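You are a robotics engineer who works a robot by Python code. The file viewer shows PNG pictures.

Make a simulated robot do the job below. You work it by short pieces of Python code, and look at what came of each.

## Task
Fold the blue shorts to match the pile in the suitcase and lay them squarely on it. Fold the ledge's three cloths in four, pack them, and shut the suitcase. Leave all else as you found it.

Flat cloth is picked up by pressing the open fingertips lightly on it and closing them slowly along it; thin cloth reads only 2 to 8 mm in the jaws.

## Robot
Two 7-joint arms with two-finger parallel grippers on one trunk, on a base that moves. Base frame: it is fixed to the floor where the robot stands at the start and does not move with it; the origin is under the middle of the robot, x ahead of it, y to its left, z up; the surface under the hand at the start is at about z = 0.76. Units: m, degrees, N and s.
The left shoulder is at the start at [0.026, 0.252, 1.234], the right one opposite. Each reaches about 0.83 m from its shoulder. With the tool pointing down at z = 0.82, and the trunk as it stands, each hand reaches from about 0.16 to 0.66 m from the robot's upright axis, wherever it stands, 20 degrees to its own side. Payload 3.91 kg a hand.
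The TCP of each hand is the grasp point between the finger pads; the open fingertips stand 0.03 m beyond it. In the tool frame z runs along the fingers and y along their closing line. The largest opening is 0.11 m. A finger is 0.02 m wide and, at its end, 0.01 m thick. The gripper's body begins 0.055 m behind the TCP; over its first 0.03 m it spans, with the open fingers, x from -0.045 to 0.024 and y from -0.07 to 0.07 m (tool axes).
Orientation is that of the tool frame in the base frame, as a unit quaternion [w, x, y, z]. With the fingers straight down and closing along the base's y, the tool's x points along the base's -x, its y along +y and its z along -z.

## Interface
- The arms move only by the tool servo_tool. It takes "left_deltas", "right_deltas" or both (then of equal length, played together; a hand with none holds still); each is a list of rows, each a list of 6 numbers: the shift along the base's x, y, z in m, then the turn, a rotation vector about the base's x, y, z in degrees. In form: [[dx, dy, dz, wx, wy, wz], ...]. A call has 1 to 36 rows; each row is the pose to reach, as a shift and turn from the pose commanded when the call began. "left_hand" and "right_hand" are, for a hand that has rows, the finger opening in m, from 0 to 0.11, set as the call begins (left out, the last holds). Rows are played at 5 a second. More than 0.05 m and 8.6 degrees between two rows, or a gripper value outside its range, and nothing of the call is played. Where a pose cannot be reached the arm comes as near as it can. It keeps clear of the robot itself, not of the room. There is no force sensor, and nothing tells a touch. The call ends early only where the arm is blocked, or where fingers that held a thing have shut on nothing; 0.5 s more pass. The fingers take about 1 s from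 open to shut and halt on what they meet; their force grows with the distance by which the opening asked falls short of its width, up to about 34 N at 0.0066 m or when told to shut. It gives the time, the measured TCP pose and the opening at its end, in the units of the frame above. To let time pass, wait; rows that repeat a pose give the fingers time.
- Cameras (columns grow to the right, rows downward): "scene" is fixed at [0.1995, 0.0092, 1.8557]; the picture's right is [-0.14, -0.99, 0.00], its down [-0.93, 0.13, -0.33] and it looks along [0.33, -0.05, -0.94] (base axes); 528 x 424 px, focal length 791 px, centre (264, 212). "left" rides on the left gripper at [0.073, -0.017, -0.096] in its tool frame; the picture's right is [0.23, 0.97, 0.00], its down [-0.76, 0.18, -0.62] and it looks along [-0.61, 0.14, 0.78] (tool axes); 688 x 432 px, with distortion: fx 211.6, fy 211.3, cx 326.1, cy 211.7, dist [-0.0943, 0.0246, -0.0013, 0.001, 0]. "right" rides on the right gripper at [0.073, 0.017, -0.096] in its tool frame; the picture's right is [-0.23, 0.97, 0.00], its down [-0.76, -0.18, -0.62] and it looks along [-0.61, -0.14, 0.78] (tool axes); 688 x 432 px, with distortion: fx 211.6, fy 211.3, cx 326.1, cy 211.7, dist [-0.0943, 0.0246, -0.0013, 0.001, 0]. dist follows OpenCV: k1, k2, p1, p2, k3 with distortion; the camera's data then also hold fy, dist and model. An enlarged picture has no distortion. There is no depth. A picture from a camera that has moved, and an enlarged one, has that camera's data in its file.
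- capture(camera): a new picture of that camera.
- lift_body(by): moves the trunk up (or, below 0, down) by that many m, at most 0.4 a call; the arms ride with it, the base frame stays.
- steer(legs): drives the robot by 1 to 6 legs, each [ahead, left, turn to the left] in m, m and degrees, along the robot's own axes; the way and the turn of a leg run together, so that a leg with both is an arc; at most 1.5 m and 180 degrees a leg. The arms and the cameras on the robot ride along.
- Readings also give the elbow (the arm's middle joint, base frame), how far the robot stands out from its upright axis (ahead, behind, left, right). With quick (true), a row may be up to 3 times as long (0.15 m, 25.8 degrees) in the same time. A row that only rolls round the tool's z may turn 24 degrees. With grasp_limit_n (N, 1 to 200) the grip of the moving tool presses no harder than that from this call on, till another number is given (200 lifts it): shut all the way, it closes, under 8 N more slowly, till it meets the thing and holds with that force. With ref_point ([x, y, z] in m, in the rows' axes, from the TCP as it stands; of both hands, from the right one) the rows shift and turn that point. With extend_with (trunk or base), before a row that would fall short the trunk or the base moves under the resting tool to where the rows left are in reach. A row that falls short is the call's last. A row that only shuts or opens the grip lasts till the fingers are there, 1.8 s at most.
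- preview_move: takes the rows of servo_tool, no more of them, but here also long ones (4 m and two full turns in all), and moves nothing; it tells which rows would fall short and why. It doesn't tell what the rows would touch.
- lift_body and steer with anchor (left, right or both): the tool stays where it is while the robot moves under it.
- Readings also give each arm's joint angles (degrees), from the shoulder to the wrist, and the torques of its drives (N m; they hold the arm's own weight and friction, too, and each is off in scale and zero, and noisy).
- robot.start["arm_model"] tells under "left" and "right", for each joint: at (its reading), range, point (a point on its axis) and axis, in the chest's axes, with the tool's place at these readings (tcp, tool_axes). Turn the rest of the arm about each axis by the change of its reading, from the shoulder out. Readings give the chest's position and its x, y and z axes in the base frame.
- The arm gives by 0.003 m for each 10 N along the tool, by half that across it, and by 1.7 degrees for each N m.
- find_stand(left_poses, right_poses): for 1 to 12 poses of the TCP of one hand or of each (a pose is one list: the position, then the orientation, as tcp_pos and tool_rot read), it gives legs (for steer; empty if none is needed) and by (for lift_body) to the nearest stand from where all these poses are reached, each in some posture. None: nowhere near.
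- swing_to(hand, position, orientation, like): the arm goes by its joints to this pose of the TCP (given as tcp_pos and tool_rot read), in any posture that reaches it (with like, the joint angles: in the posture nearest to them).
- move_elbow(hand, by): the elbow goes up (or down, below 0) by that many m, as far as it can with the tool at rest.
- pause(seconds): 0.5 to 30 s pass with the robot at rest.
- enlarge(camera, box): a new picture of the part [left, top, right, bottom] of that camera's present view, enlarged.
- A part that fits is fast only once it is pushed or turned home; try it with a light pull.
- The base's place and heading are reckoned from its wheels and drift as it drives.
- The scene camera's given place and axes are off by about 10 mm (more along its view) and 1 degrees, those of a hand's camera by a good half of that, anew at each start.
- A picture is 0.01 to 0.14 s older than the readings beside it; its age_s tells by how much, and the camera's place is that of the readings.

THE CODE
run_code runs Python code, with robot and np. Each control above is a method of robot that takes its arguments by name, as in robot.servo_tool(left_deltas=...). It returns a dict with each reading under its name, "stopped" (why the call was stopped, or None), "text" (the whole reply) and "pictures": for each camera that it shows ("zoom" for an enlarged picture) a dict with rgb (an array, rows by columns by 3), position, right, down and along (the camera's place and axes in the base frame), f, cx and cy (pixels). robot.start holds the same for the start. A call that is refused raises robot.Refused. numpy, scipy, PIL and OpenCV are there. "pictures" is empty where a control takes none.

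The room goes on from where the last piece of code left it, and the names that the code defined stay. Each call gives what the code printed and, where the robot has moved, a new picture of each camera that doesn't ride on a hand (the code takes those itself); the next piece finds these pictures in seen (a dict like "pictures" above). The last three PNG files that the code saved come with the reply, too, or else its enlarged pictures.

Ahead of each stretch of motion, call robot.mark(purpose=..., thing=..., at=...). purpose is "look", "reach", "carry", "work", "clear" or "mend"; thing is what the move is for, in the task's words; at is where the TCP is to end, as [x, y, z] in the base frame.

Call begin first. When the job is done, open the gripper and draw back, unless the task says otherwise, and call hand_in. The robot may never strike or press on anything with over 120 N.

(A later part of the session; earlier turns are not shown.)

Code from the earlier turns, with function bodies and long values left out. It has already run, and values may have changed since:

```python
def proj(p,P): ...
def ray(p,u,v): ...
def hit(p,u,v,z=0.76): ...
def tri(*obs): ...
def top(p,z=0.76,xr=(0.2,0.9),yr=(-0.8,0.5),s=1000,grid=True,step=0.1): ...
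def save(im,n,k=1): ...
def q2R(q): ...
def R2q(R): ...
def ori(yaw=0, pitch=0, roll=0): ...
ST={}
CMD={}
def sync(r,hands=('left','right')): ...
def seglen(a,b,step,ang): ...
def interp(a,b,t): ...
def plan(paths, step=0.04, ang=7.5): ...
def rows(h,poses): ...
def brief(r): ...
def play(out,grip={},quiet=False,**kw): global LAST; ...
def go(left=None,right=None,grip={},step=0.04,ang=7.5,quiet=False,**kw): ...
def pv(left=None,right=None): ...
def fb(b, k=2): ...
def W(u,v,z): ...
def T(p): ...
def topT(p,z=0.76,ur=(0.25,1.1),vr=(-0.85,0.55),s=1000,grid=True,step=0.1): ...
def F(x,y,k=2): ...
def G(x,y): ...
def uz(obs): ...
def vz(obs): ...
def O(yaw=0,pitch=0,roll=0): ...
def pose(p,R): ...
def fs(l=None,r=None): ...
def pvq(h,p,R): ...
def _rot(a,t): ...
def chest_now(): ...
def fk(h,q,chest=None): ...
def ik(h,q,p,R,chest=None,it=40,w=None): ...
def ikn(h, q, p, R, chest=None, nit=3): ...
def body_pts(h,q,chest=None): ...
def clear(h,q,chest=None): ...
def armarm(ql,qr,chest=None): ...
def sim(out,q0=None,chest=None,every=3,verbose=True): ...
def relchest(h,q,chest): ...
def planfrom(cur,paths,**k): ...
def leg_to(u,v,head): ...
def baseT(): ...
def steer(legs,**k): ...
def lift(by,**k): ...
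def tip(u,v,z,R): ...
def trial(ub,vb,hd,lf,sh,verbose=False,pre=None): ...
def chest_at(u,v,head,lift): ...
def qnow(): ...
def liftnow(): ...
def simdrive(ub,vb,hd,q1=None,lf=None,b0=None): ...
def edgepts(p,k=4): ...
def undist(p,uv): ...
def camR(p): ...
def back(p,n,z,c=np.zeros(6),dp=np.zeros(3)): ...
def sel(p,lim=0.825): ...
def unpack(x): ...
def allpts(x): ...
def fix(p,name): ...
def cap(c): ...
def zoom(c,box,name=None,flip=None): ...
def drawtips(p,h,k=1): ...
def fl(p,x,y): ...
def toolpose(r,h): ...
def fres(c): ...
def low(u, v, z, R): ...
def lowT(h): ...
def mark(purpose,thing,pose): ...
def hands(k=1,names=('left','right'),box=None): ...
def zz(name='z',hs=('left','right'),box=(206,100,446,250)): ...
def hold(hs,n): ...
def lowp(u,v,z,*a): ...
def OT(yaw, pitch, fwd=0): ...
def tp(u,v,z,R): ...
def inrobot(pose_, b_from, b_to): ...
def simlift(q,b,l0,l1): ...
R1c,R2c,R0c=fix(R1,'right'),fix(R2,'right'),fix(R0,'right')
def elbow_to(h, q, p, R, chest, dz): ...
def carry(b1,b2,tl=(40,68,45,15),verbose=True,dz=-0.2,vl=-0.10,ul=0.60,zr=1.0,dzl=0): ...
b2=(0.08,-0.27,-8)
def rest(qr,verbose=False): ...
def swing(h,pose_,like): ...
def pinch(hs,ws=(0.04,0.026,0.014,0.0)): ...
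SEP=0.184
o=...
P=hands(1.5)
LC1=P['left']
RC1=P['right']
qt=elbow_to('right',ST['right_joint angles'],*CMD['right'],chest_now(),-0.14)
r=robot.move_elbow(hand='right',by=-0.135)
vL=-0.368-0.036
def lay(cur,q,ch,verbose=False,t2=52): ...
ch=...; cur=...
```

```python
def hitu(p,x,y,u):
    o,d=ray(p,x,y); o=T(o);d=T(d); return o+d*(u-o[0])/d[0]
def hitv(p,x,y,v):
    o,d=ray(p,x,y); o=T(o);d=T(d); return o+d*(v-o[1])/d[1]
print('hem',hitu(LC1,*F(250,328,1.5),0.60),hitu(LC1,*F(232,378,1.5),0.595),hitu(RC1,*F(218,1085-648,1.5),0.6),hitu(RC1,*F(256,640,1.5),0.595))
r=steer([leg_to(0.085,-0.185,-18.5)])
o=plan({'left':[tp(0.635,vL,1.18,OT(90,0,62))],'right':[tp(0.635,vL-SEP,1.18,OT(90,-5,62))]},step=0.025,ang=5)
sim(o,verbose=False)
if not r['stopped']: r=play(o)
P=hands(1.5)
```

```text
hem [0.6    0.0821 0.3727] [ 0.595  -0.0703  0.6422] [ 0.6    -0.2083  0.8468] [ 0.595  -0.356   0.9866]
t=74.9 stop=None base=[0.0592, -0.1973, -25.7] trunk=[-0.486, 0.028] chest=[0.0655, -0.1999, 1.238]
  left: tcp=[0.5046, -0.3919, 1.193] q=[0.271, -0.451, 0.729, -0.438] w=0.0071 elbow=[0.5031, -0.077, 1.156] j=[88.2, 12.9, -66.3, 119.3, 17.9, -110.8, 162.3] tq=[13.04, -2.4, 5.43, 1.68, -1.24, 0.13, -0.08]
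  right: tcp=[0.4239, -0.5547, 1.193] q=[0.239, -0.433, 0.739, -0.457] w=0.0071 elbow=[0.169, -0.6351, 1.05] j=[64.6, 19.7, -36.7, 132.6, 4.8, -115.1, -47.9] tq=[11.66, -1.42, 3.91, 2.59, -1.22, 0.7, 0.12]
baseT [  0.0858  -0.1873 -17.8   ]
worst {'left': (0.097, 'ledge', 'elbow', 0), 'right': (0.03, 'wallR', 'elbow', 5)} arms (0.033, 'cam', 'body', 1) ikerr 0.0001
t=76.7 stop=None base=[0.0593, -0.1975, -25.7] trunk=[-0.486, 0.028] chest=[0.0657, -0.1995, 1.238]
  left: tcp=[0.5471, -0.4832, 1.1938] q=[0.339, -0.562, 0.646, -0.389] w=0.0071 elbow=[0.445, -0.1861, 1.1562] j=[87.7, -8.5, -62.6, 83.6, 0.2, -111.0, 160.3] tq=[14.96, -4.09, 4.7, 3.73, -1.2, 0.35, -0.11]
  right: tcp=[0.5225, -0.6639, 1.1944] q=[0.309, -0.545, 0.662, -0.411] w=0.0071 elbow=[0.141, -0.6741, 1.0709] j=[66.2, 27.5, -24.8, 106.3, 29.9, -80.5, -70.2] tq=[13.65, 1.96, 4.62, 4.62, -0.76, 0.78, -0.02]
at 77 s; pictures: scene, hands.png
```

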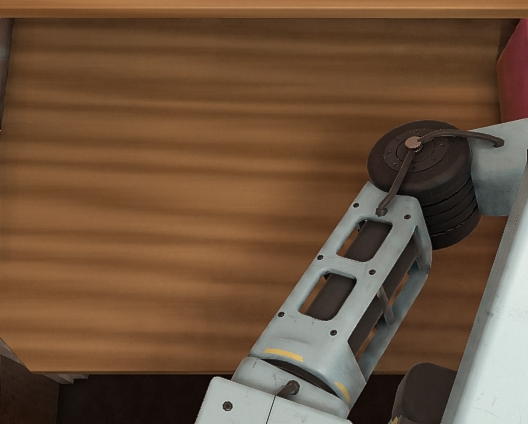

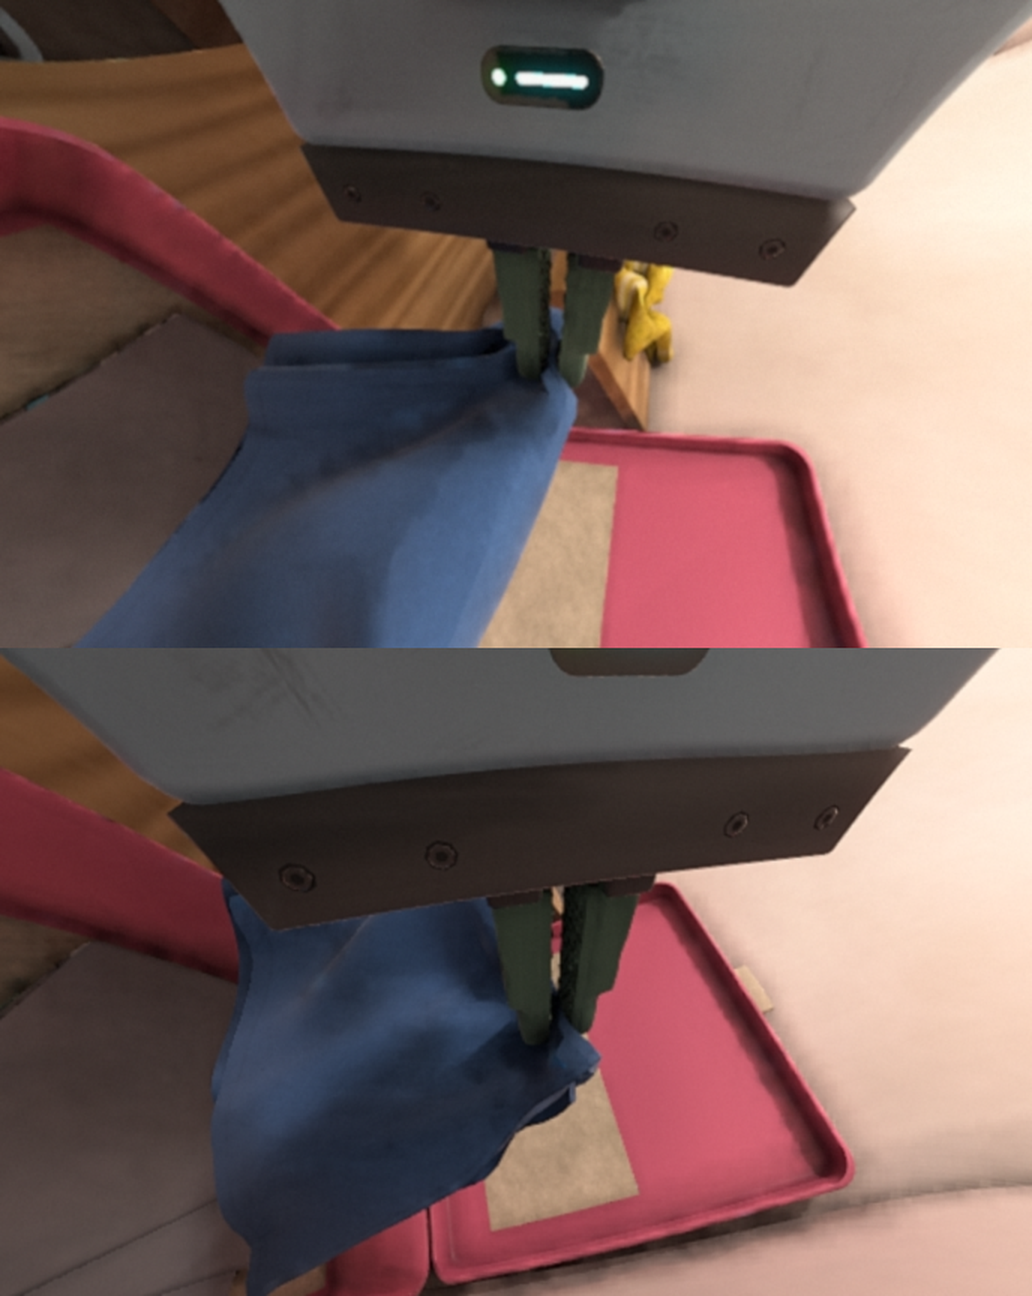

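```python
LC2,RC2=P['left'],P['right']
def F2(x,y): return F(x,y-648,1.5)
def F1(x,y): return F(x,y,1.5)
def tr2(nm,*o):
    X,e=tri(*o); print(nm,T(X),round(e[0],4)); return T(X)
tr2('pile near-left',(LC2,*F1(178,313)),(RC2,*F2(88,943)))
print(T(hit(LC2,*F1(178,313),0.795)),T(hit(RC2,*F2(88,943),0.795)),'near edge',T(hit(LC2,*F1(5,420),0.79)),'left edge',T(hit(LC2,*F1(262,352),0.795)),T(hit(RC2,*F2(235,982),0.795)))
tr2('hem inner lower',(LC2,*F1(268,336)),(RC2,*F2(222,884)))
tr2('hem inner upper',(LC2,*F1(249,372)),(RC2,*F2(232,899)))
tr2('lid TL',(LC2,*F1(803,446)),(RC2,*F2(668,884)))
tr2('lid TL b',(LC2,*F1(803,446)),(RC1,*F2(797,1100)))
tr2('liner TL',(LC2,*F1(618,466)),(RC1,*F2(645,1178)))
for nm,xy in [('lid TR',(853,1170)),('tab a',(737,968)),('tab b',(765,1012)),('tab c',(750,965))]: print(nm,hitu(RC2,*F2(*xy),0.885),hitu(RC2,*F2(*xy),0.905))
print('outer hem',hitu(RC2,*F2(252,1295),0.62),hitu(RC2,*F2(252,1295),0.64))
print('fold end L',hitu(LC2,*F1(556,308),0.635))
```

```text
pile near-left [ 0.5344 -0.3728  0.7923] 0.0015
[ 0.5328 -0.3733  0.795 ] [ 0.5358 -0.3747  0.795 ] near edge [ 0.5297 -0.4853  0.79  ] left edge [ 0.6128 -0.3632  0.795 ] [ 0.6433 -0.3686  0.795 ]
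hem inner lower [ 0.57   -0.3962  0.9649] 0.0075
hem inner upper [ 0.5733 -0.4288  0.9891] 0.0064
lid TL [ 0.9174 -0.3268  1.3172] 0.0004
lid TL b [ 0.8874 -0.339   1.3107] 0.001
liner TL [ 0.8821 -0.3667  1.1334] 0.0005
lid TR [ 0.885  -0.7056  1.3102] [ 0.905  -0.709   1.3152]
tab a [ 0.885  -0.5037  1.3209] [ 0.905  -0.4961  1.3265]
tab b [ 0.885  -0.5601  1.3198] [ 0.905  -0.5555  1.3253]
tab c [ 0.885  -0.5066  1.3342] [ 0.905  -0.4991  1.3405]
outer hem [ 0.62   -0.6601  1.0149] [ 0.64   -0.6632  0.9751]
fold end L [ 0.635  -0.3643  1.1735]
at 77 s; pictures: none, as the robot has not moved
```

```python
def tipT(h): return T(np.array(ST[h+'_tcp_pos'])+q2R(ST[h+'_tool_rot']).apply([0,0,0.03]))
def atdist(p,x,y,c,L):
    o,d=ray(p,x,y);o=T(o);d=T(d); b=(o-c)@d; disc=b*b-((o-c)@(o-c)-L*L); return o+d*(-b+np.sqrt(disc))
print(tipT('left'),tipT('right'))
for L_ in (0.19,0.21): print(atdist(LC2,*F1(268,336),tipT('left'),L_),atdist(LC2,*F1(249,372),tipT('left'),L_-0.015),atdist(RC2,*F2(252,1295),tipT('right'),L_),atdist(RC2,*F2(214,1085),tipT('right'),L_-0.01))
a=zoom('left',[290,130,560,260]);b=zoom('right',[260,0,580,290]); save(a['rgb'][::-1,::-1],'a',1.5); save(b['rgb'][::-1,::-1],'b',1.5)
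```

```text
[ 0.6348 -0.4034  1.1798] [ 0.6351 -0.5884  1.1803]
[ 0.5716 -0.4068  1.0006] [ 0.5741 -0.4349  1.0187] [ 0.625  -0.6609  1.0049] [ 0.5861 -0.5695  1.0081]
[ 0.5753 -0.4001  0.9784] [ 0.5786 -0.43    0.995 ] [ 0.6356 -0.6625  0.9838] [ 0.5931 -0.5619  0.9866]
at 81 s; pictures: a.png, b.png
```

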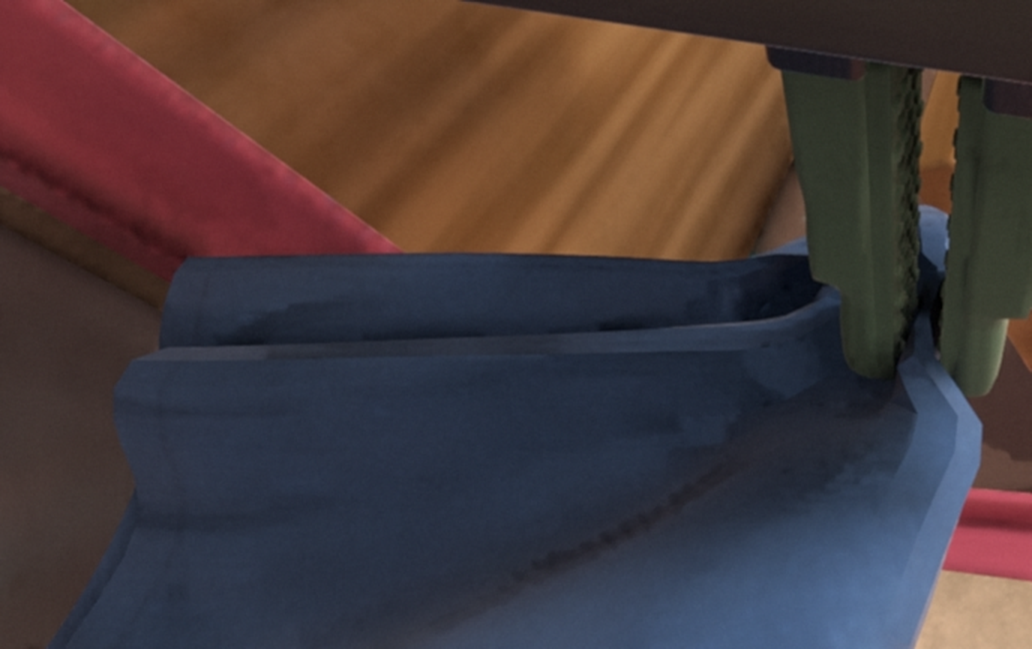

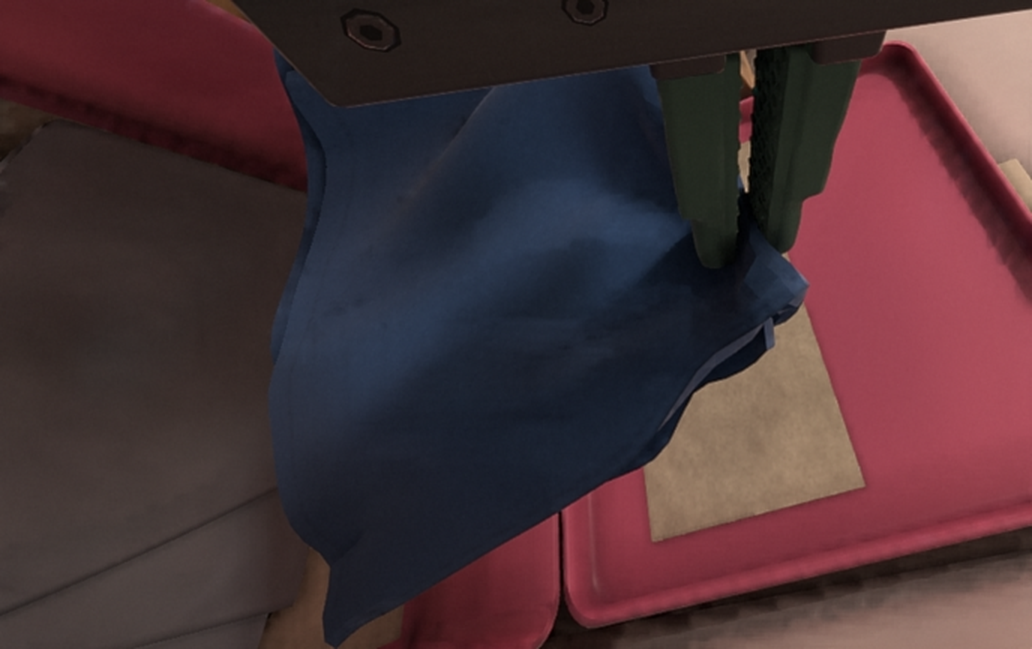

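```python
vL=-0.409
def both(u,z,t,dv=0,sep=None): return {'left':tp(u,vL+dv,z,OT(90,0,t)),'right':tp(u,vL+dv-(sep or SEP),z,OT(90,-5,t))}
def wp(*ps): return {h:[p[h] for p in ps] for h in ps[0]}
o=plan(wp(both(0.73,1.075,38,sep=0.187)),step=0.02,ang=4)
sim(o,every=3)
r=play(o)
P=hands(1.5)
```

```text
0 | l tcp[ 0.62 -0.4   1.18] el[ 0.46 -0.12  1.15] j[  87   -9  -60   81    1 -109  159] e=0.000 (0.129, 'ledge', 'body') | r tcp[ 0.62 -0.59  1.18] el[ 0.24 -0.64  1.07] j[ 68  26 -26 102  30 -81 -71] e=0.000 (0.037, 'wallR', 'elbow') 0.035
 3 | l tcp[ 0.66 -0.41  1.15] el[ 0.46 -0.13  1.15] j[  86   -9  -57   70    7 -102  157] e=0.000 (0.084, 'ledge', 'body') | r tcp[ 0.66 -0.59  1.15] el[ 0.27 -0.63  1.09] j[ 72  22 -30  88  31 -81 -75] e=0.000 (0.054, 'wallR', 'elbow') 0.036
 6 | l tcp[ 0.7  -0.41  1.11] el[ 0.46 -0.14  1.16] j[ 88 -11 -54  55  14 -94 153] e=0.000 (0.057, 'ledge', 'body') | r tcp[ 0.7  -0.59  1.11] el[ 0.3  -0.6   1.12] j[ 79  16 -33  70  32 -80 -81] e=0.000 (0.064, 'wallR', 'cam') 0.037
 7 | l tcp[ 0.71 -0.41  1.1 ] el[ 0.46 -0.14  1.17] j[ 90 -13 -53  48  17 -91 152] e=0.000 (0.052, 'ledge', 'body') | r tcp[ 0.71 -0.59  1.1 ] el[ 0.31 -0.59  1.13] j[ 81  14 -34  62  33 -80 -83] e=0.000 (0.063, 'wallR', 'cam') 0.037
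worst {'left': (0.052, 'ledge', 'body', 7), 'right': (0.037, 'wallR', 'elbow', 0)} arms (0.035, 'cam', 'body', 0) ikerr 0.0001
t=83.7 stop=None base=[0.0593, -0.1974, -25.7] trunk=[-0.486, 0.028] chest=[0.0658, -0.1994, 1.238]
  left: tcp=[0.6486, -0.5032, 1.0985] q=[0.212, -0.622, 0.713, -0.246] w=0.0071 elbow=[0.43, -0.2071, 1.1671] j=[88.4, -13.6, -49.4, 47.9, 12.8, -91.1, 149.9] tq=[16.26, -3.63, 2.29, 5.55, -0.85, 0.18, -0.05]
  right: tcp=[0.6235, -0.6849, 1.0989] q=[0.185, -0.609, 0.722, -0.272] w=0.0068 elbow=[0.2261, -0.628, 1.1301] j=[81.1, 14.1, -34.6, 62.3, 33.1, -79.5, -82.6] tq=[17.2, -0.23, 3.69, 6.39, -0.66, 0.54, 0.07]
at 84 s; pictures: scene, hands.png
```

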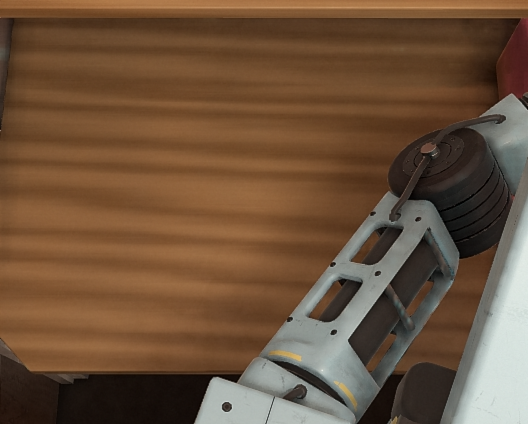

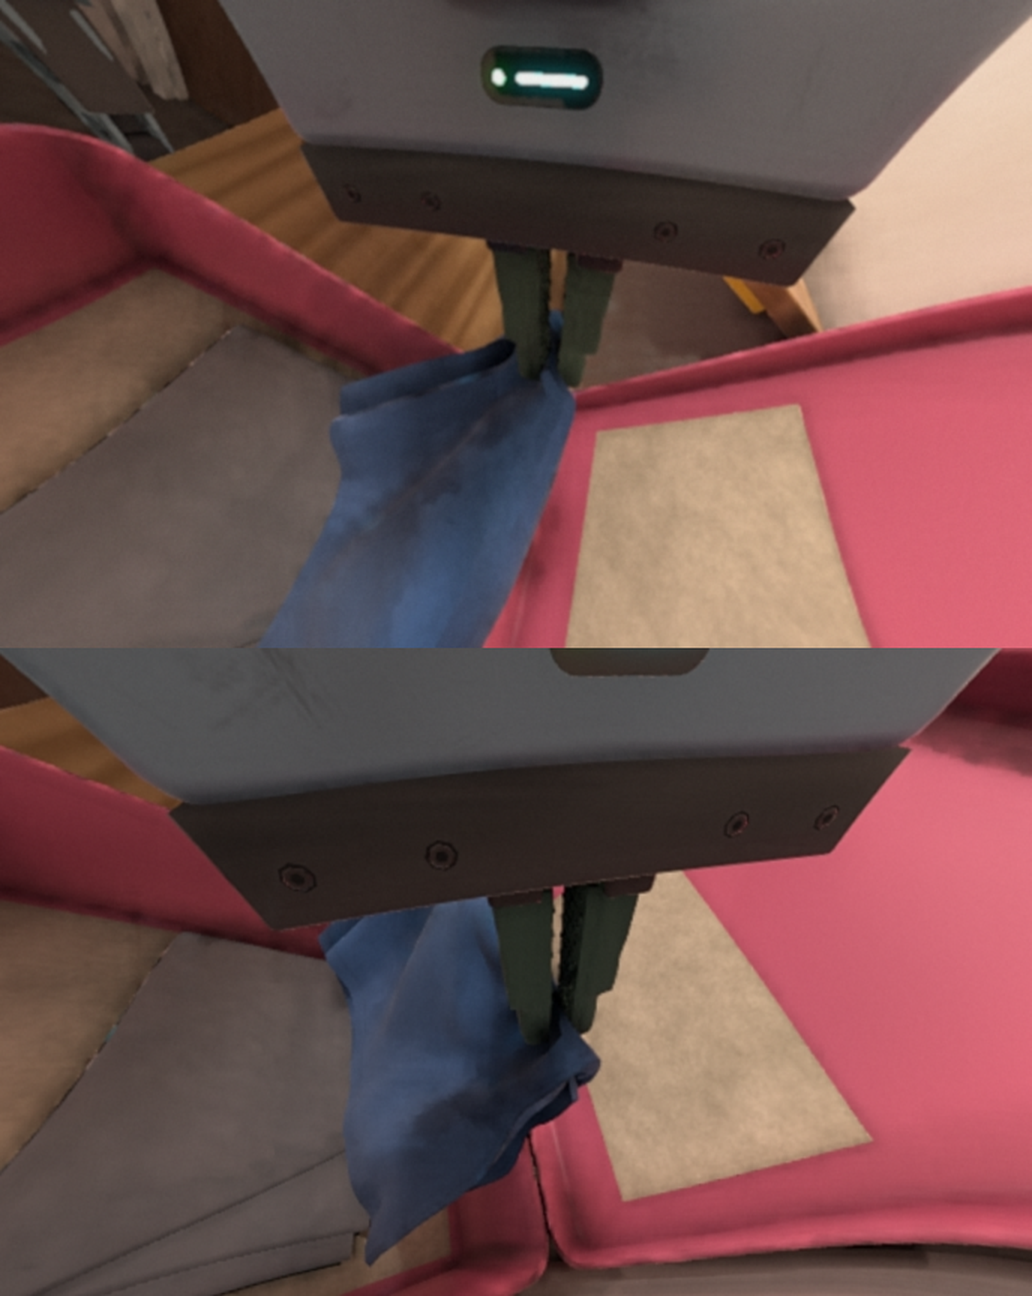

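```python
LC3,RC3=P['left'],P['right']
print(tipT('left'),tipT('right'))
for L_ in (0.205,): print(atdist(LC3,*F1(344,384),tipT('left'),L_),atdist(LC3,*F1(331,423),tipT('left'),L_-0.015),atdist(RC3,*F2(370,1265),tipT('right'),L_),atdist(RC3,*F2(345,1140),tipT('right'),L_-0.015))
tr2('upper inner',(LC3,*F1(331,423)),(RC3,*F2(326,952)))
tr2('pile NL',(LC3,*F1(234,326)),(RC3,*F2(182,932)))
tr2('liner BL',(LC3,*F1(597,432)),(R2c,*F(630,537)))
for t in (45,52,58):
    print(t); sim(plan(wp(both(0.795,1.035,t,sep=0.187)),step=0.02,ang=4),every=9)
```

```text
[ 0.73   -0.4094  1.0748] [ 0.7302 -0.5952  1.0754]
[ 0.6525 -0.4046  0.8851] [ 0.6607 -0.4392  0.9005] [ 0.7067 -0.6752  0.8881] [ 0.6879 -0.5995  0.8902]
upper inner [ 0.6595 -0.4373  0.8907] 0.0011
pile NL [ 0.5382 -0.3805  0.8062] 0.0025
liner BL [ 0.8651 -0.3681  0.9642] 0.0006
45
 0 | l tcp[ 0.73 -0.41  1.09] el[ 0.45 -0.15  1.17] j[ 89 -14 -51  43  13 -86 150] e=0.000 (0.049, 'ledge', 'body') | r tcp[ 0.73 -0.59  1.09] el[ 0.32 -0.58  1.13] j[ 81  13 -35  58  32 -75 -84] e=0.000 (0.063, 'wallR', 'cam') 0.037
 3 | l tcp[ 0.77 -0.41  1.06] el[ 0.43 -0.18  1.2 ] j[ 94 -20 -56  18  14 -66 150] e=0.000 (0.038, 'ledge', 'fore') | r tcp[ 0.77 -0.59  1.06] el[ 0.34 -0.55  1.15] j[ 85   6 -35  38  31 -57 -89] e=0.000 (0.053, 'lid', 'body') 0.037
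worst {'left': (0.038, 'ledge', 'fore', 3), 'right': (0.053, 'lid', 'body', 3)} arms (0.037, 'cam', 'body', 0) ikerr 0.0002
52
 0 | l tcp[ 0.73 -0.41  1.09] el[ 0.45 -0.14  1.17] j[ 88 -13 -52  45  12 -86 151] e=0.000 (0.048, 'ledge', 'body') | r tcp[ 0.73 -0.59  1.09] el[ 0.31 -0.59  1.12] j[ 80  13 -35  60  32 -73 -83] e=0.000 (0.063, 'wallR', 'cam') 0.037
 3 | l tcp[ 0.77 -0.41  1.05] el[ 0.45 -0.15  1.16] j[ 88 -15 -60  33   7 -70 157] e=0.000 (0.039, 'ledge', 'fore') | r tcp[ 0.77 -0.59  1.05] el[ 0.32 -0.56  1.12] j[ 79   9 -34  48  29 -53 -85] e=0.000 (0.063, 'wallR', 'cam') 0.037
worst {'left': (0.039, 'ledge', 'fore', 3), 'right': (0.063, 'wallR', 'cam', 0)} arms (0.037, 'cam', 'body', 0) ikerr 0.0001
58
 0 | l tcp[ 0.72 -0.41  1.09] el[ 0.46 -0.14  1.16] j[ 88 -13 -52  47  11 -87 152] e=0.000 (0.049, 'ledge', 'body') | r tcp[ 0.72 -0.59  1.09] el[ 0.31 -0.59  1.12] j[ 80  14 -35  62  32 -74 -83] e=0.000 (0.063, 'wallR', 'cam') 0.037
 4 | l tcp[ 0.77 -0.41  1.05] el[ 0.45 -0.14  1.15] j[ 85 -13 -62  38   0 -70 161] e=0.000 (0.045, 'ledge', 'body') | r tcp[ 0.77 -0.59  1.05] el[ 0.31 -0.57  1.09] j[ 75  11 -34  54  26 -48 -83] e=0.000 (0.063, 'wallR', 'cam') 0.037
worst {'left': (0.045, 'ledge', 'body', 2), 'right': (0.063, 'wallR', 'cam', 0)} arms (0.037, 'cam', 'body', 0) ikerr 0.0001
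at 84 s; pictures: none, as the robot has not moved
```

```python
S_=0.187
path=wp(both(0.795,1.045,56,sep=S_),both(0.788,1.0,55,sep=S_),both(0.74,0.987,50,sep=S_),both(0.69,0.975,44,sep=S_),both(0.64,0.948,36,sep=S_),both(0.597,0.90,27,sep=S_))
o=plan(path,step=0.02,ang=5)
sim(o,verbose=False)
r=play(o)
P=hands(1.5)
```

```text
worst {'left': (0.044, 'ledge', 'fore', 3), 'right': (0.052, 'wallR', 'elbow', 18)} arms (0.037, 'cam', 'body', 0) ikerr 0.0002
t=89.4 stop=None base=[0.0593, -0.1974, -25.7] trunk=[-0.486, 0.028] chest=[0.0655, -0.1994, 1.2379]
  left: tcp=[0.5214, -0.4852, 0.9267] q=[0.154, -0.64, 0.731, -0.176] w=0.0071 elbow=[0.3899, -0.173, 1.044] j=[65.1, -10.8, -57.1, 67.2, 10.9, -96.8, 162.4] tq=[13.3, -9.83, 2.63, 5.55, -0.54, 0.06, -0.11]
  right: tcp=[0.4964, -0.668, 0.9258] q=[0.12, -0.63, 0.74, -0.203] w=0.0062 elbow=[0.115, -0.6502, 1.02] j=[55.2, 26.4, -35.5, 87.3, 32.4, -83.3, -76.0] tq=[13.31, 1.51, 4.42, 5.96, -0.39, 0.18, 0.06]
at 90 s; pictures: scene, hands.png
```

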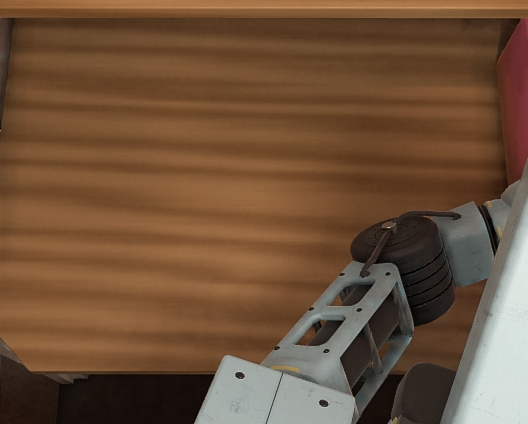

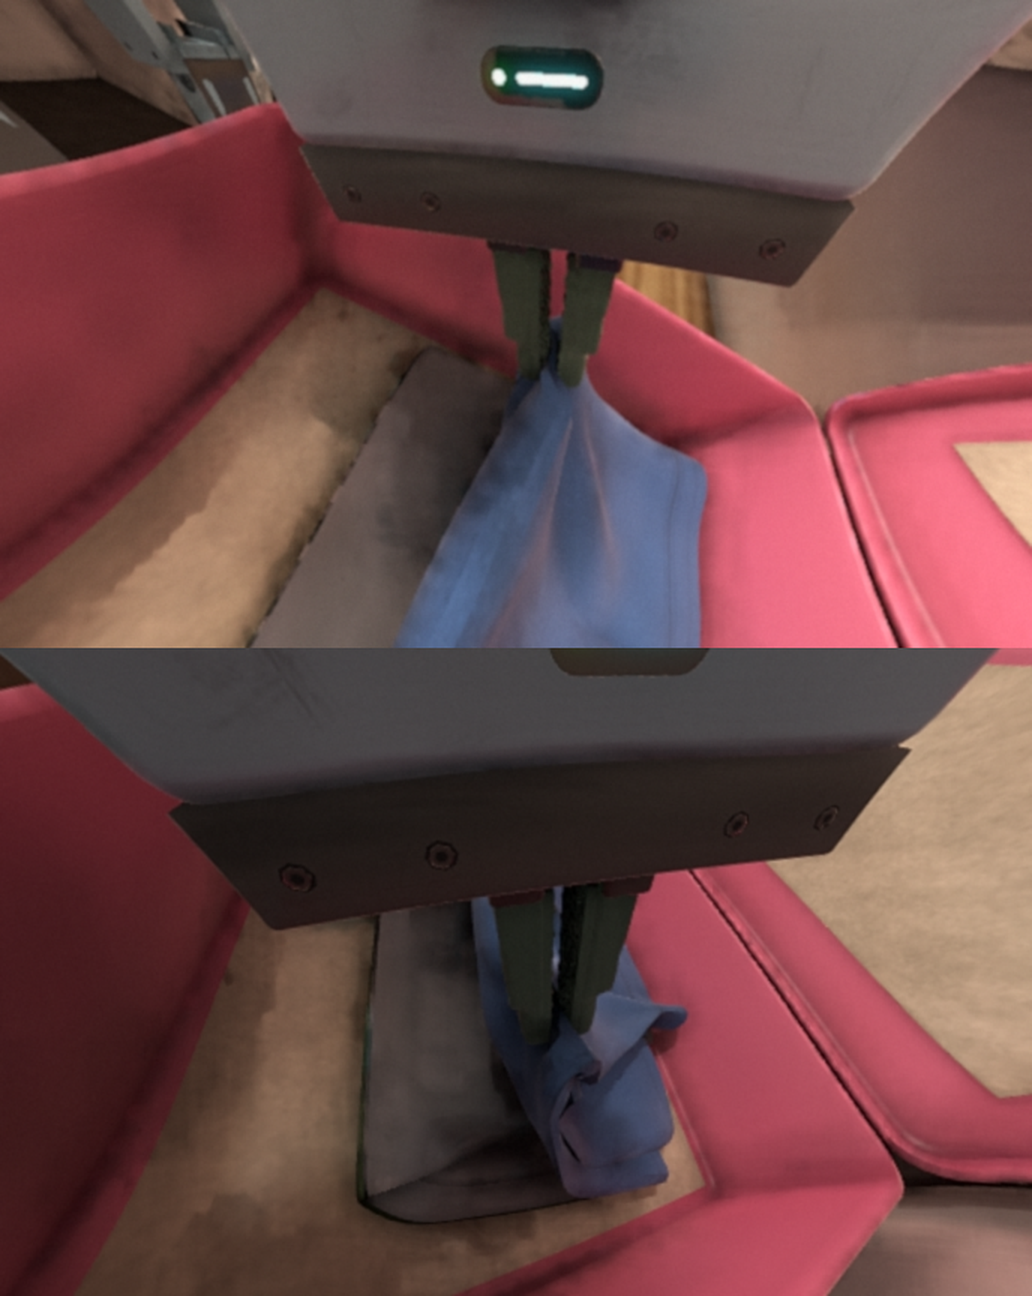

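```python
LC4,RC4=P['left'],P['right']
print('waist L',T(hit(LC4,*F1(703,464),0.81)),'hem outer',T(hit(RC4,*F2(666,1180),0.80)),'pile NR',T(hit(RC4,*F2(366,1200),0.795)),'pile NL',T(hit(LC4,*F1(426,349),0.795)))
o=plan(wp(both(0.57,0.855,20,sep=S_),both(0.556,0.82,15,sep=S_)),step=0.015,ang=5)
sim(o,every=9)
r=play(o); print(tipT('left'),tipT('right'))
P=hands(1.5)
```

```text
waist L [ 0.8016 -0.3749  0.81  ] hem outer [ 0.7292 -0.6769  0.8   ] pile NR [ 0.5319 -0.6435  0.795 ] pile NL [ 0.5358 -0.3758  0.795 ]
 0 | l tcp[ 0.58 -0.41  0.92] el[ 0.4  -0.12  1.04] j[ 64 -11 -56  67  10 -97 161] e=0.000 (0.052, 'caseL', 'body') | r tcp[ 0.58 -0.59  0.92] el[ 0.2  -0.63  1.02] j[ 55  27 -36  87  33 -84 -76] e=0.000 (0.053, 'wallR', 'elbow') 0.037
 6 | l tcp[ 0.55 -0.41  0.85] el[ 0.38 -0.12  1.02] j[ 59 -13 -54  59  14 -92 160] e=0.000 (0.021, 'caseL', 'body') | r tcp[ 0.55 -0.59  0.85] el[ 0.19 -0.62  1.01] j[ 52  26 -39  81  33 -85 -78] e=0.000 (0.03, 'caseF', 'body') 0.037
worst {'left': (0.021, 'caseL', 'body', 6), 'right': (0.03, 'caseF', 'body', 6)} arms (0.037, 'cam', 'body', 0) ikerr 0.0002
t=91.5 stop=None base=[0.0593, -0.1974, -25.7] trunk=[-0.486, 0.028] chest=[0.0655, -0.1991, 1.2385]
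  left: tcp=[0.4869, -0.4799, 0.8492] q=[0.085, -0.653, 0.746, -0.099] w=0.0071 elbow=[0.3681, -0.1731, 1.024] j=[59.7, -12.7, -55.3, 59.4, 16.2, -91.7, 161.0] tq=[12.47, -10.91, 2.01, 5.92, -0.18, -0.01, -0.11]
  right: tcp=[0.4615, -0.6623, 0.8494] q=[0.053, -0.646, 0.751, -0.128] w=0.0062 elbow=[0.107, -0.6399, 1.0069] j=[52.2, 25.7, -38.9, 80.9, 33.4, -85.2, -77.7] tq=[12.86, 1.57, 4.43, 5.02, -0.4, 0.0, 0.01]
[ 0.556  -0.4085  0.8202] [ 0.5559 -0.5953  0.8206]
at 91 s; pictures: scene, hands.png
```

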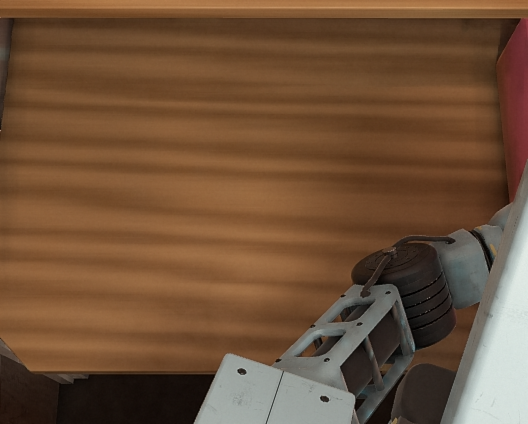

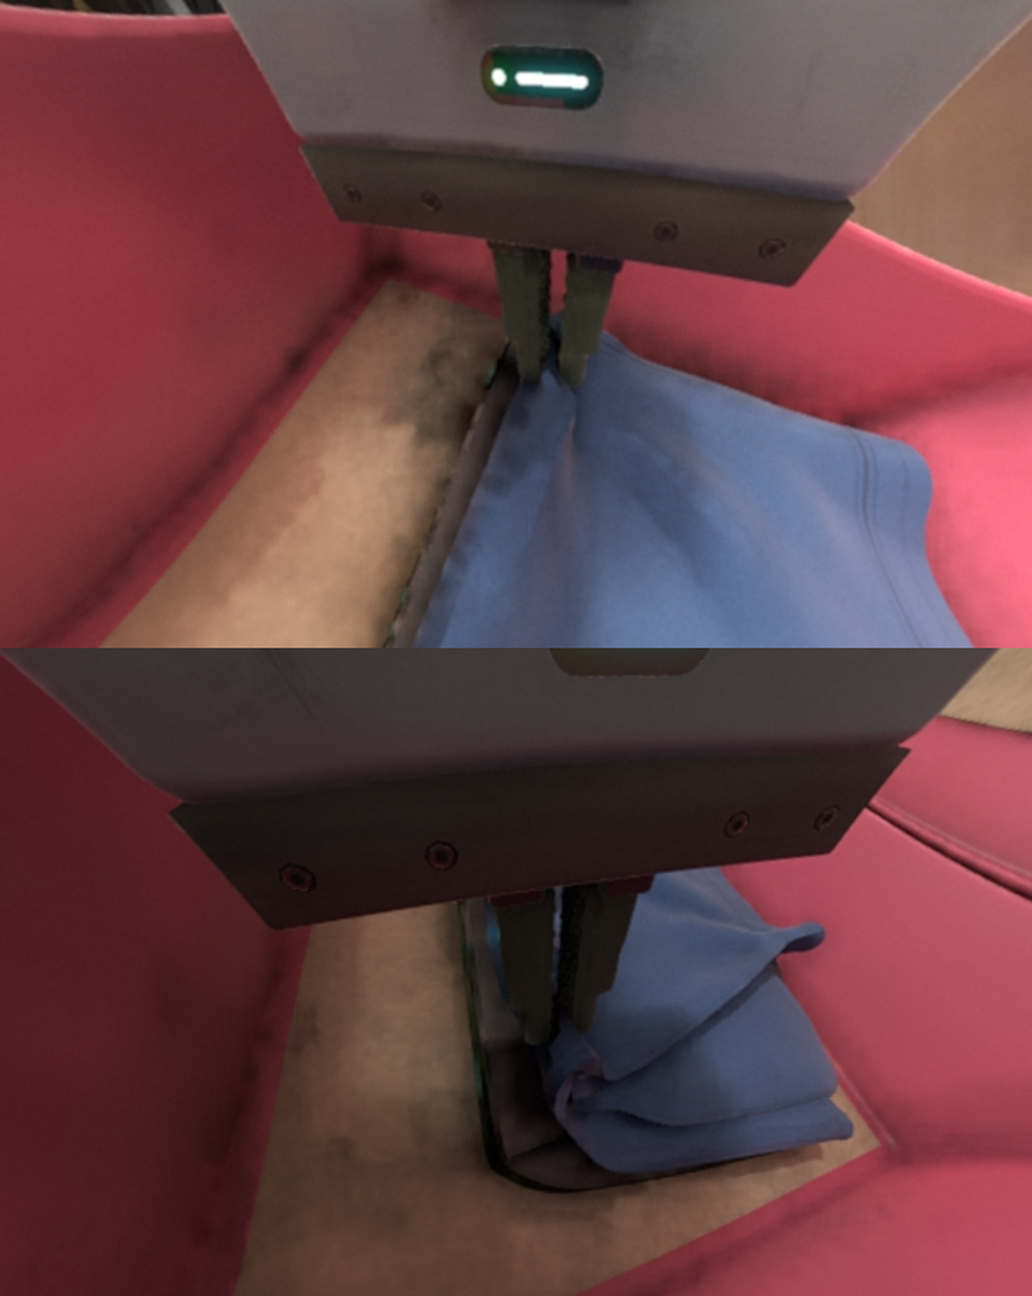

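```python
print('waist',T(hit(P['left'],*F1(925,465),0.815)),'fold',T(hit(P['left'],*F1(430,630),0.805)),T(hit(P['right'],*F2(545,1090),0.805)))
r=play(plan(wp(both(0.546,0.818,12,sep=S_)),step=0.006),quiet=True)
mark('clear','blue shorts',both(0.56,0.99,25)['left'])
r=play(plan(wp(both(0.544,0.822,12,sep=S_),both(0.544,0.83,12,sep=S_)),step=0.005),grip={'left':0.04,'right':0.04},quiet=True)
o=plan(wp(both(0.548,0.88,14,sep=S_),both(0.56,0.99,25,sep=S_)),step=0.035); sim(o,verbose=False)
r=play(o)
P=hands(1.5)
save(np.hstack([topT(P[h],0.805,ur=(0.42,0.85),vr=(-0.75,-0.3),s=1400,step=0.05) for h in('left','right')]),'b')
```

```text
waist [ 0.8053 -0.3852  0.815 ] fold [ 0.5413 -0.5128  0.805 ] [ 0.5505 -0.6203  0.805 ]
worst {'left': (0.039, 'caseL', 'body', 0), 'right': (0.03, 'wallR', 'elbow', 5)} arms (0.037, 'cam', 'body', 0) ikerr 0.0
t=94.9 stop=None base=[0.0592, -0.1974, -25.7] trunk=[-0.486, 0.028] chest=[0.0657, -0.1992, 1.2382]
  left: tcp=[0.4858, -0.4797, 1.0173] q=[0.142, -0.642, 0.736, -0.161] w=0.04 elbow=[0.4, -0.1851, 1.069] j=[69.9, -12.2, -54.1, 78.2, 15.7, -112.6, 163.3] tq=[13.62, -9.23, 3.11, 4.76, -0.51, 0.19, -0.14]
  right: tcp=[0.4609, -0.6627, 1.017] q=[0.108, -0.633, 0.743, -0.19] w=0.04 elbow=[0.115, -0.671, 1.044] j=[59.5, 29.9, -31.5, 99.6, 38.3, -99.6, -73.0] tq=[13.66, 1.85, 5.06, 4.8, -0.56, 0.24, 0.08]
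at 95 s; pictures: scene, hands.png, b.png
```

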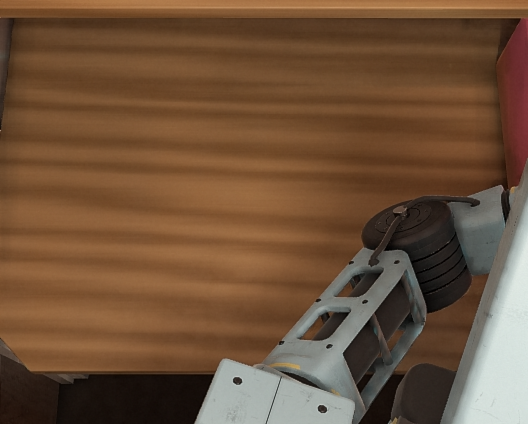

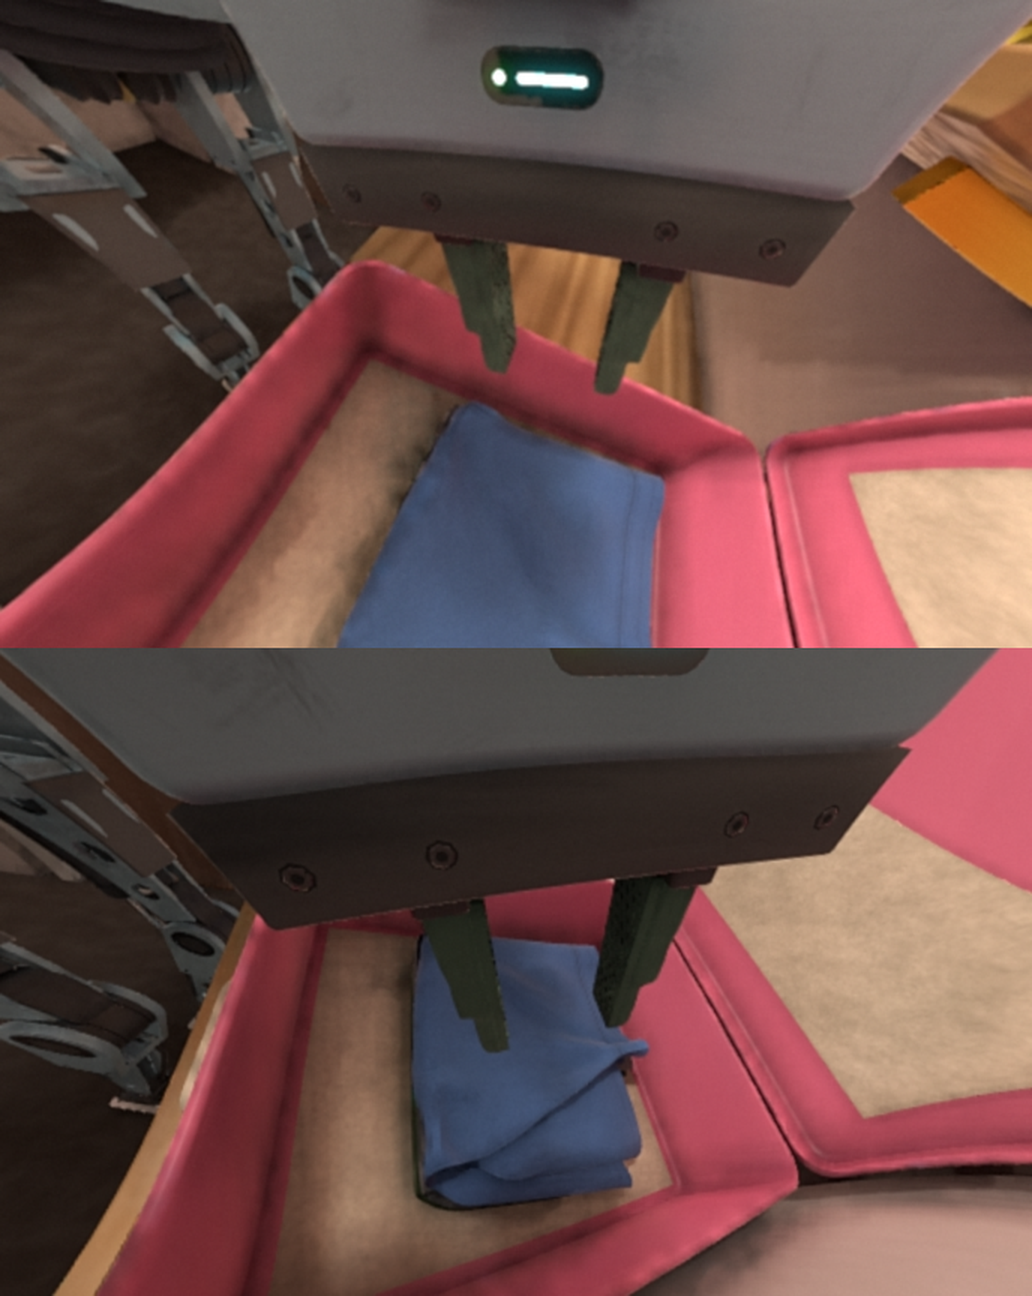

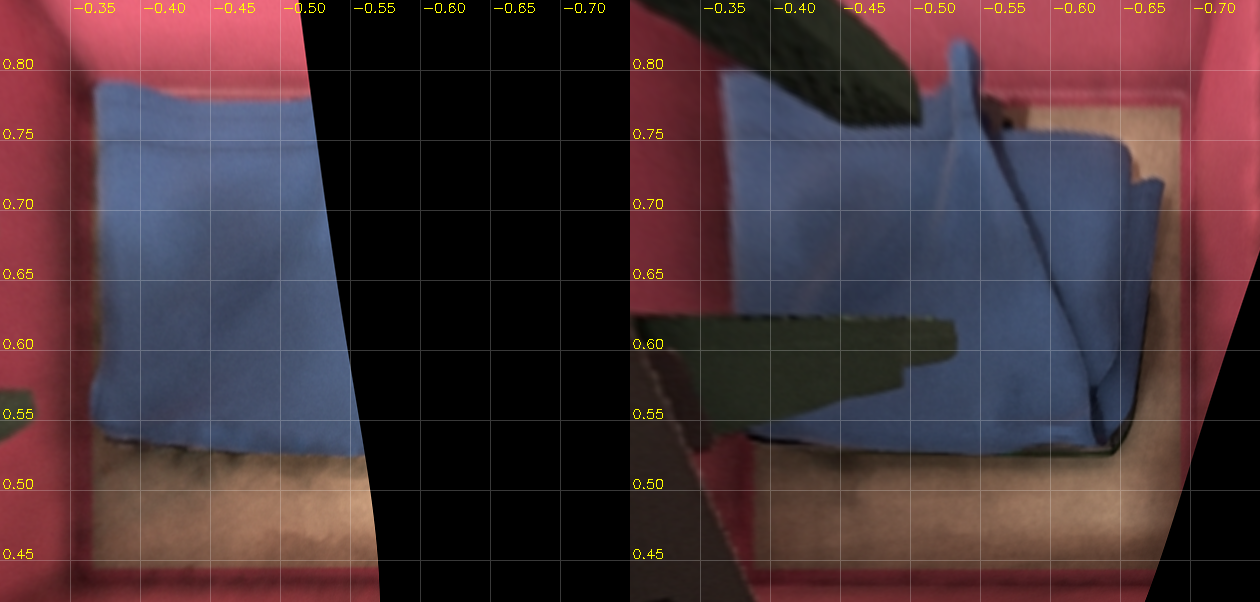

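```python
ZL=1.152
for nm,xy in [('red front-left corner',(83,541)),('red front',(255,525)),('red right',(370,500)),('yellow front',(572,423)),('yellow right',(660,388))]: print(nm,T(hit(R1c,*F(*xy),ZL)))
for nm,xy in [('yellow front',(273,506)),('yellow left',(190,468))]: print(nm,T(hit(R2c,*F(*xy),ZL)))
tr2('red top',(R1c,*F(259,412)),(LC1,*F1(683,370)))
tr2('red flower',(R1c,*F(137,426)),(LC1,*F1(686,322)))
tr2('red flower2',(R1c,*F(200,466)),(LC1,*F1(654,334)))
print('green',T(hit(LC1,*F1(640,272),ZL)))
im=LC1['rgb'][::-1,::-1][160:432,370:490]; save(np.rot90(im),'a',4)
```

```text
red front-left corner [0.772  0.1241 1.152 ]
red front [0.7185 0.0135 1.152 ]
red right [ 0.7086 -0.0562  1.152 ]
yellow front [ 0.7677 -0.1951  1.152 ]
yellow right [ 0.815  -0.2873  1.152 ]
yellow front [ 0.7507 -0.1247  1.152 ]
yellow left [0.9384 0.0313 1.152 ]
red top [0.7645 0.0058 1.2151] 0.0001
red flower [0.7463 0.0507 1.2227] 0.0005
red flower2 [0.7347 0.0305 1.1936] 0.0003
green [0.8191 0.2377 1.152 ]
at 95 s; pictures: a.png
```

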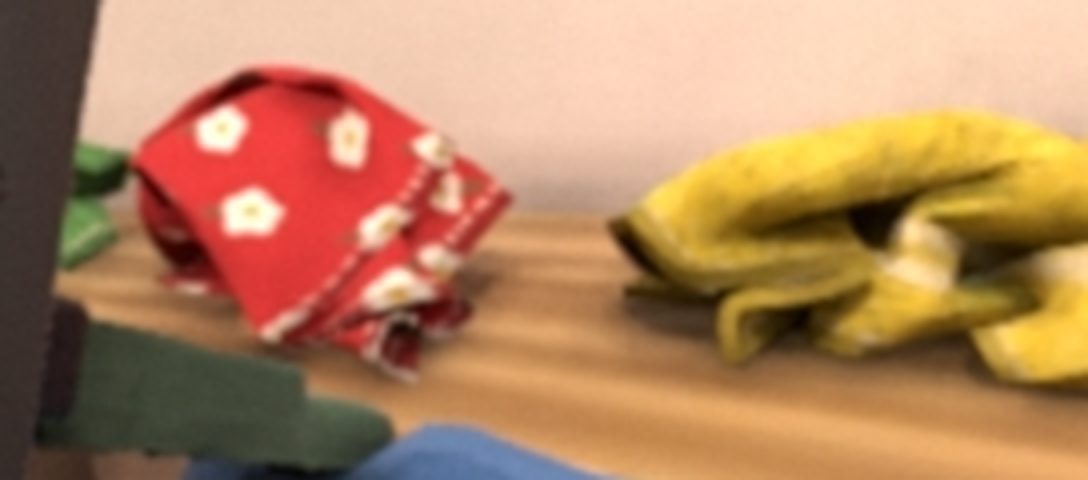

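```python
bC=(0.0,-0.08,0)
ch,cur=simdrive(*bC)
o=planfrom(cur,{'left':[tp(0.48,0.02,0.98,O(50,10)),tp(0.45,0.22,0.93,O(0,5))],'right':[tp(0.55,-0.27,1.15,O(45,30)),tp(0.66,-0.2,1.28,O(5,32))]},ang=8.3)
q=sim(o,qnow(),ch,every=3)
```

```text
drive {'left': (0.093, 'ledge', 'body', 0.2), 'right': (0.03, 'wallR', 'elbow', 0.0)} {'left': array([ 0.5091, -0.1498,  1.0185]), 'right': array([ 0.5664, -0.3262,  1.0183])}
 0 | l tcp[ 0.51 -0.13  1.02] el[0.32 0.11 1.08] j[  73   -6  -59   82   26 -112  162] e=0.000 (0.126, 'ledge', 'body') | r tcp[ 0.56 -0.32  1.04] el[ 0.27 -0.48  1.05] j[  61   29  -30  100   40 -103  -66] e=0.000 (0.071, 'ledge', 'body') 0.053
 3 | l tcp[ 0.49 -0.08  1.01] el[0.34 0.18 1.11] j[  80    7  -67   90   47 -109  151] e=0.000 (0.124, 'ledge', 'body') | r tcp[ 0.55 -0.31  1.09] el[ 0.28 -0.48  1.08] j[  67   29  -29  100   51 -107  -42] e=0.000 (0.075, 'ledge', 'body') 0.092
 6 | l tcp[ 0.48 -0.02  1.01] el[0.34 0.24 1.15] j[  87   17  -75   96   63 -104  135] e=0.000 (0.123, 'wallL2', 'elbow') | r tcp[ 0.55 -0.29  1.14] el[ 0.3  -0.49  1.11] j[  75   32  -32  100   63 -106  -15] e=0.000 (0.101, 'ledge', 'body') 0.161
 9 | l tcp[0.47 0.05 1.  ] el[0.33 0.3  1.16] j[  89   28  -79  102   70 -100  113] e=0.000 (0.076, 'wallL2', 'elbow') | r tcp[ 0.55 -0.27  1.19] el[ 0.31 -0.49  1.15] j[  83   31  -36   97   67 -104    8] e=0.000 (0.131, 'ledge', 'body') 0.213
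12 | l tcp[0.46 0.13 0.98] el[0.28 0.38 1.16] j[ 87  45 -80 110  71 -92  85] e=0.000 (0.044, 'wallL', 'elbow') | r tcp[ 0.6  -0.24  1.25] el[ 0.34 -0.44  1.22] j[  97   23  -45   84   60 -103   23] e=0.000 (0.159, 'ledge', 'body') 0.297
15 | l tcp[0.45 0.22 0.96] el[0.22 0.44 1.17] j[ 84  59 -81 111  74 -84  52] e=0.000 (-0.012, 'wallL', 'elbow') | r tcp[ 0.64 -0.2   1.31] el[ 0.36 -0.37  1.29] j[ 110   11  -51   62   53 -102   33] e=0.000 (0.201, 'ledge', 'body') 0.372
worst {'left': (-0.012, 'wallL', 'elbow', 15), 'right': (0.07, 'ledge', 'body', 1)} arms (0.053, 'cam', 'body', 0) ikerr 0.0002
at 95 s; pictures: none, as the robot has not moved
```

```python
mark('reach','yellow cloth on the ledge',tp(0.76,-0.19,1.16,O(0,35)))
r=steer([leg_to(*bC)])
o=plan({'left':[tp(0.49,-0.02,0.94,O(45,15)),tp(0.49,0.10,0.88,O(0,20))],'right':[tp(0.55,-0.27,1.15,O(42,30)),tp(0.655,-0.2,1.28,O(0,30))]},ang=8.3)
q=sim(o,every=30)
if not r['stopped']: r=play(o,grip={'left':0.05,'right':0.08})
RY1=cap('right'); save(RY1['rgb'][::-1,::-1],'a',2)
ZY1=zoom('right',(230,40,450,180),'b')
```

```text
t=96.9 stop=None base=[-0.0102, -0.0819, -7.6] trunk=[-0.486, 0.028] chest=[-0.0054, -0.0802, 1.238]
  left: tcp=[0.4815, -0.2163, 1.0169] q=[-0.165, 0.75, -0.626, 0.137] w=0.04 elbow=[0.307, 0.037, 1.0691] j=[69.9, -12.3, -54.1, 78.0, 15.6, -112.4, 163.3] tq=[13.21, -8.74, 3.32, 5.11, -0.46, 0.07, -0.06]
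  right: tcp=[0.5138, -0.3973, 1.0169] q=[-0.138, 0.741, -0.634, 0.171] w=0.04 elbow=[0.1872, -0.514, 1.0442] j=[59.3, 29.9, -31.4, 99.8, 38.3, -99.5, -72.9] tq=[12.82, 1.95, 4.9, 5.31, -0.41, 0.38, 0.13]
baseT [ 0.0012 -0.0825  0.3   ]
 0 | l tcp[ 0.5  -0.13  1.01] el[0.31 0.1  1.07] j[  71   -9  -56   80   21 -112  159] e=0.000 (0.129, 'ledge', 'body') | r tcp[ 0.56 -0.32  1.03] el[ 0.26 -0.48  1.05] j[  61   29  -29  100   40 -103  -66] e=0.000 (0.074, 'ledge', 'body') 0.045
14 | l tcp[0.48 0.1  0.91] el[0.27 0.37 1.13] j[ 82  41 -88 108  51 -76  71] e=0.000 (0.059, 'wallL', 'elbow') | r tcp[ 0.64 -0.2   1.31] el[ 0.35 -0.37  1.3 ] j[ 112   11  -54   60   54 -103   38] e=0.000 (0.204, 'ledge', 'body') 0.322
worst {'left': (0.059, 'wallL', 'elbow', 14), 'right': (0.073, 'ledge', 'body', 1)} arms (0.045, 'cam', 'body', 0) ikerr 0.0002
t=100.8 stop=None base=[-0.0103, -0.0817, -7.6] trunk=[-0.486, 0.028] chest=[-0.0057, -0.0795, 1.2378]
  left: tcp=[0.4883, 0.0341, 0.9086] q=[0.173, 0.068, 0.982, -0.011] w=0.0499 elbow=[0.3138, 0.33, 1.1158] j=[77.3, 41.1, -82.4, 108.5, 49.3, -79.2, 68.8] tq=[12.28, 0.79, 5.52, 2.72, -0.29, 0.06, -0.07]
  right: tcp=[0.6061, -0.285, 1.306] q=[0.258, 0.067, 0.964, -0.016] w=0.08 elbow=[0.301, -0.407, 1.2911] j=[110.6, 9.5, -51.2, 59.5, 51.5, -104.8, 37.1] tq=[15.83, -2.34, 4.17, 2.23, -0.63, 0.39, 0.07]
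at 101 s; pictures: scene, a.png, b.png
```

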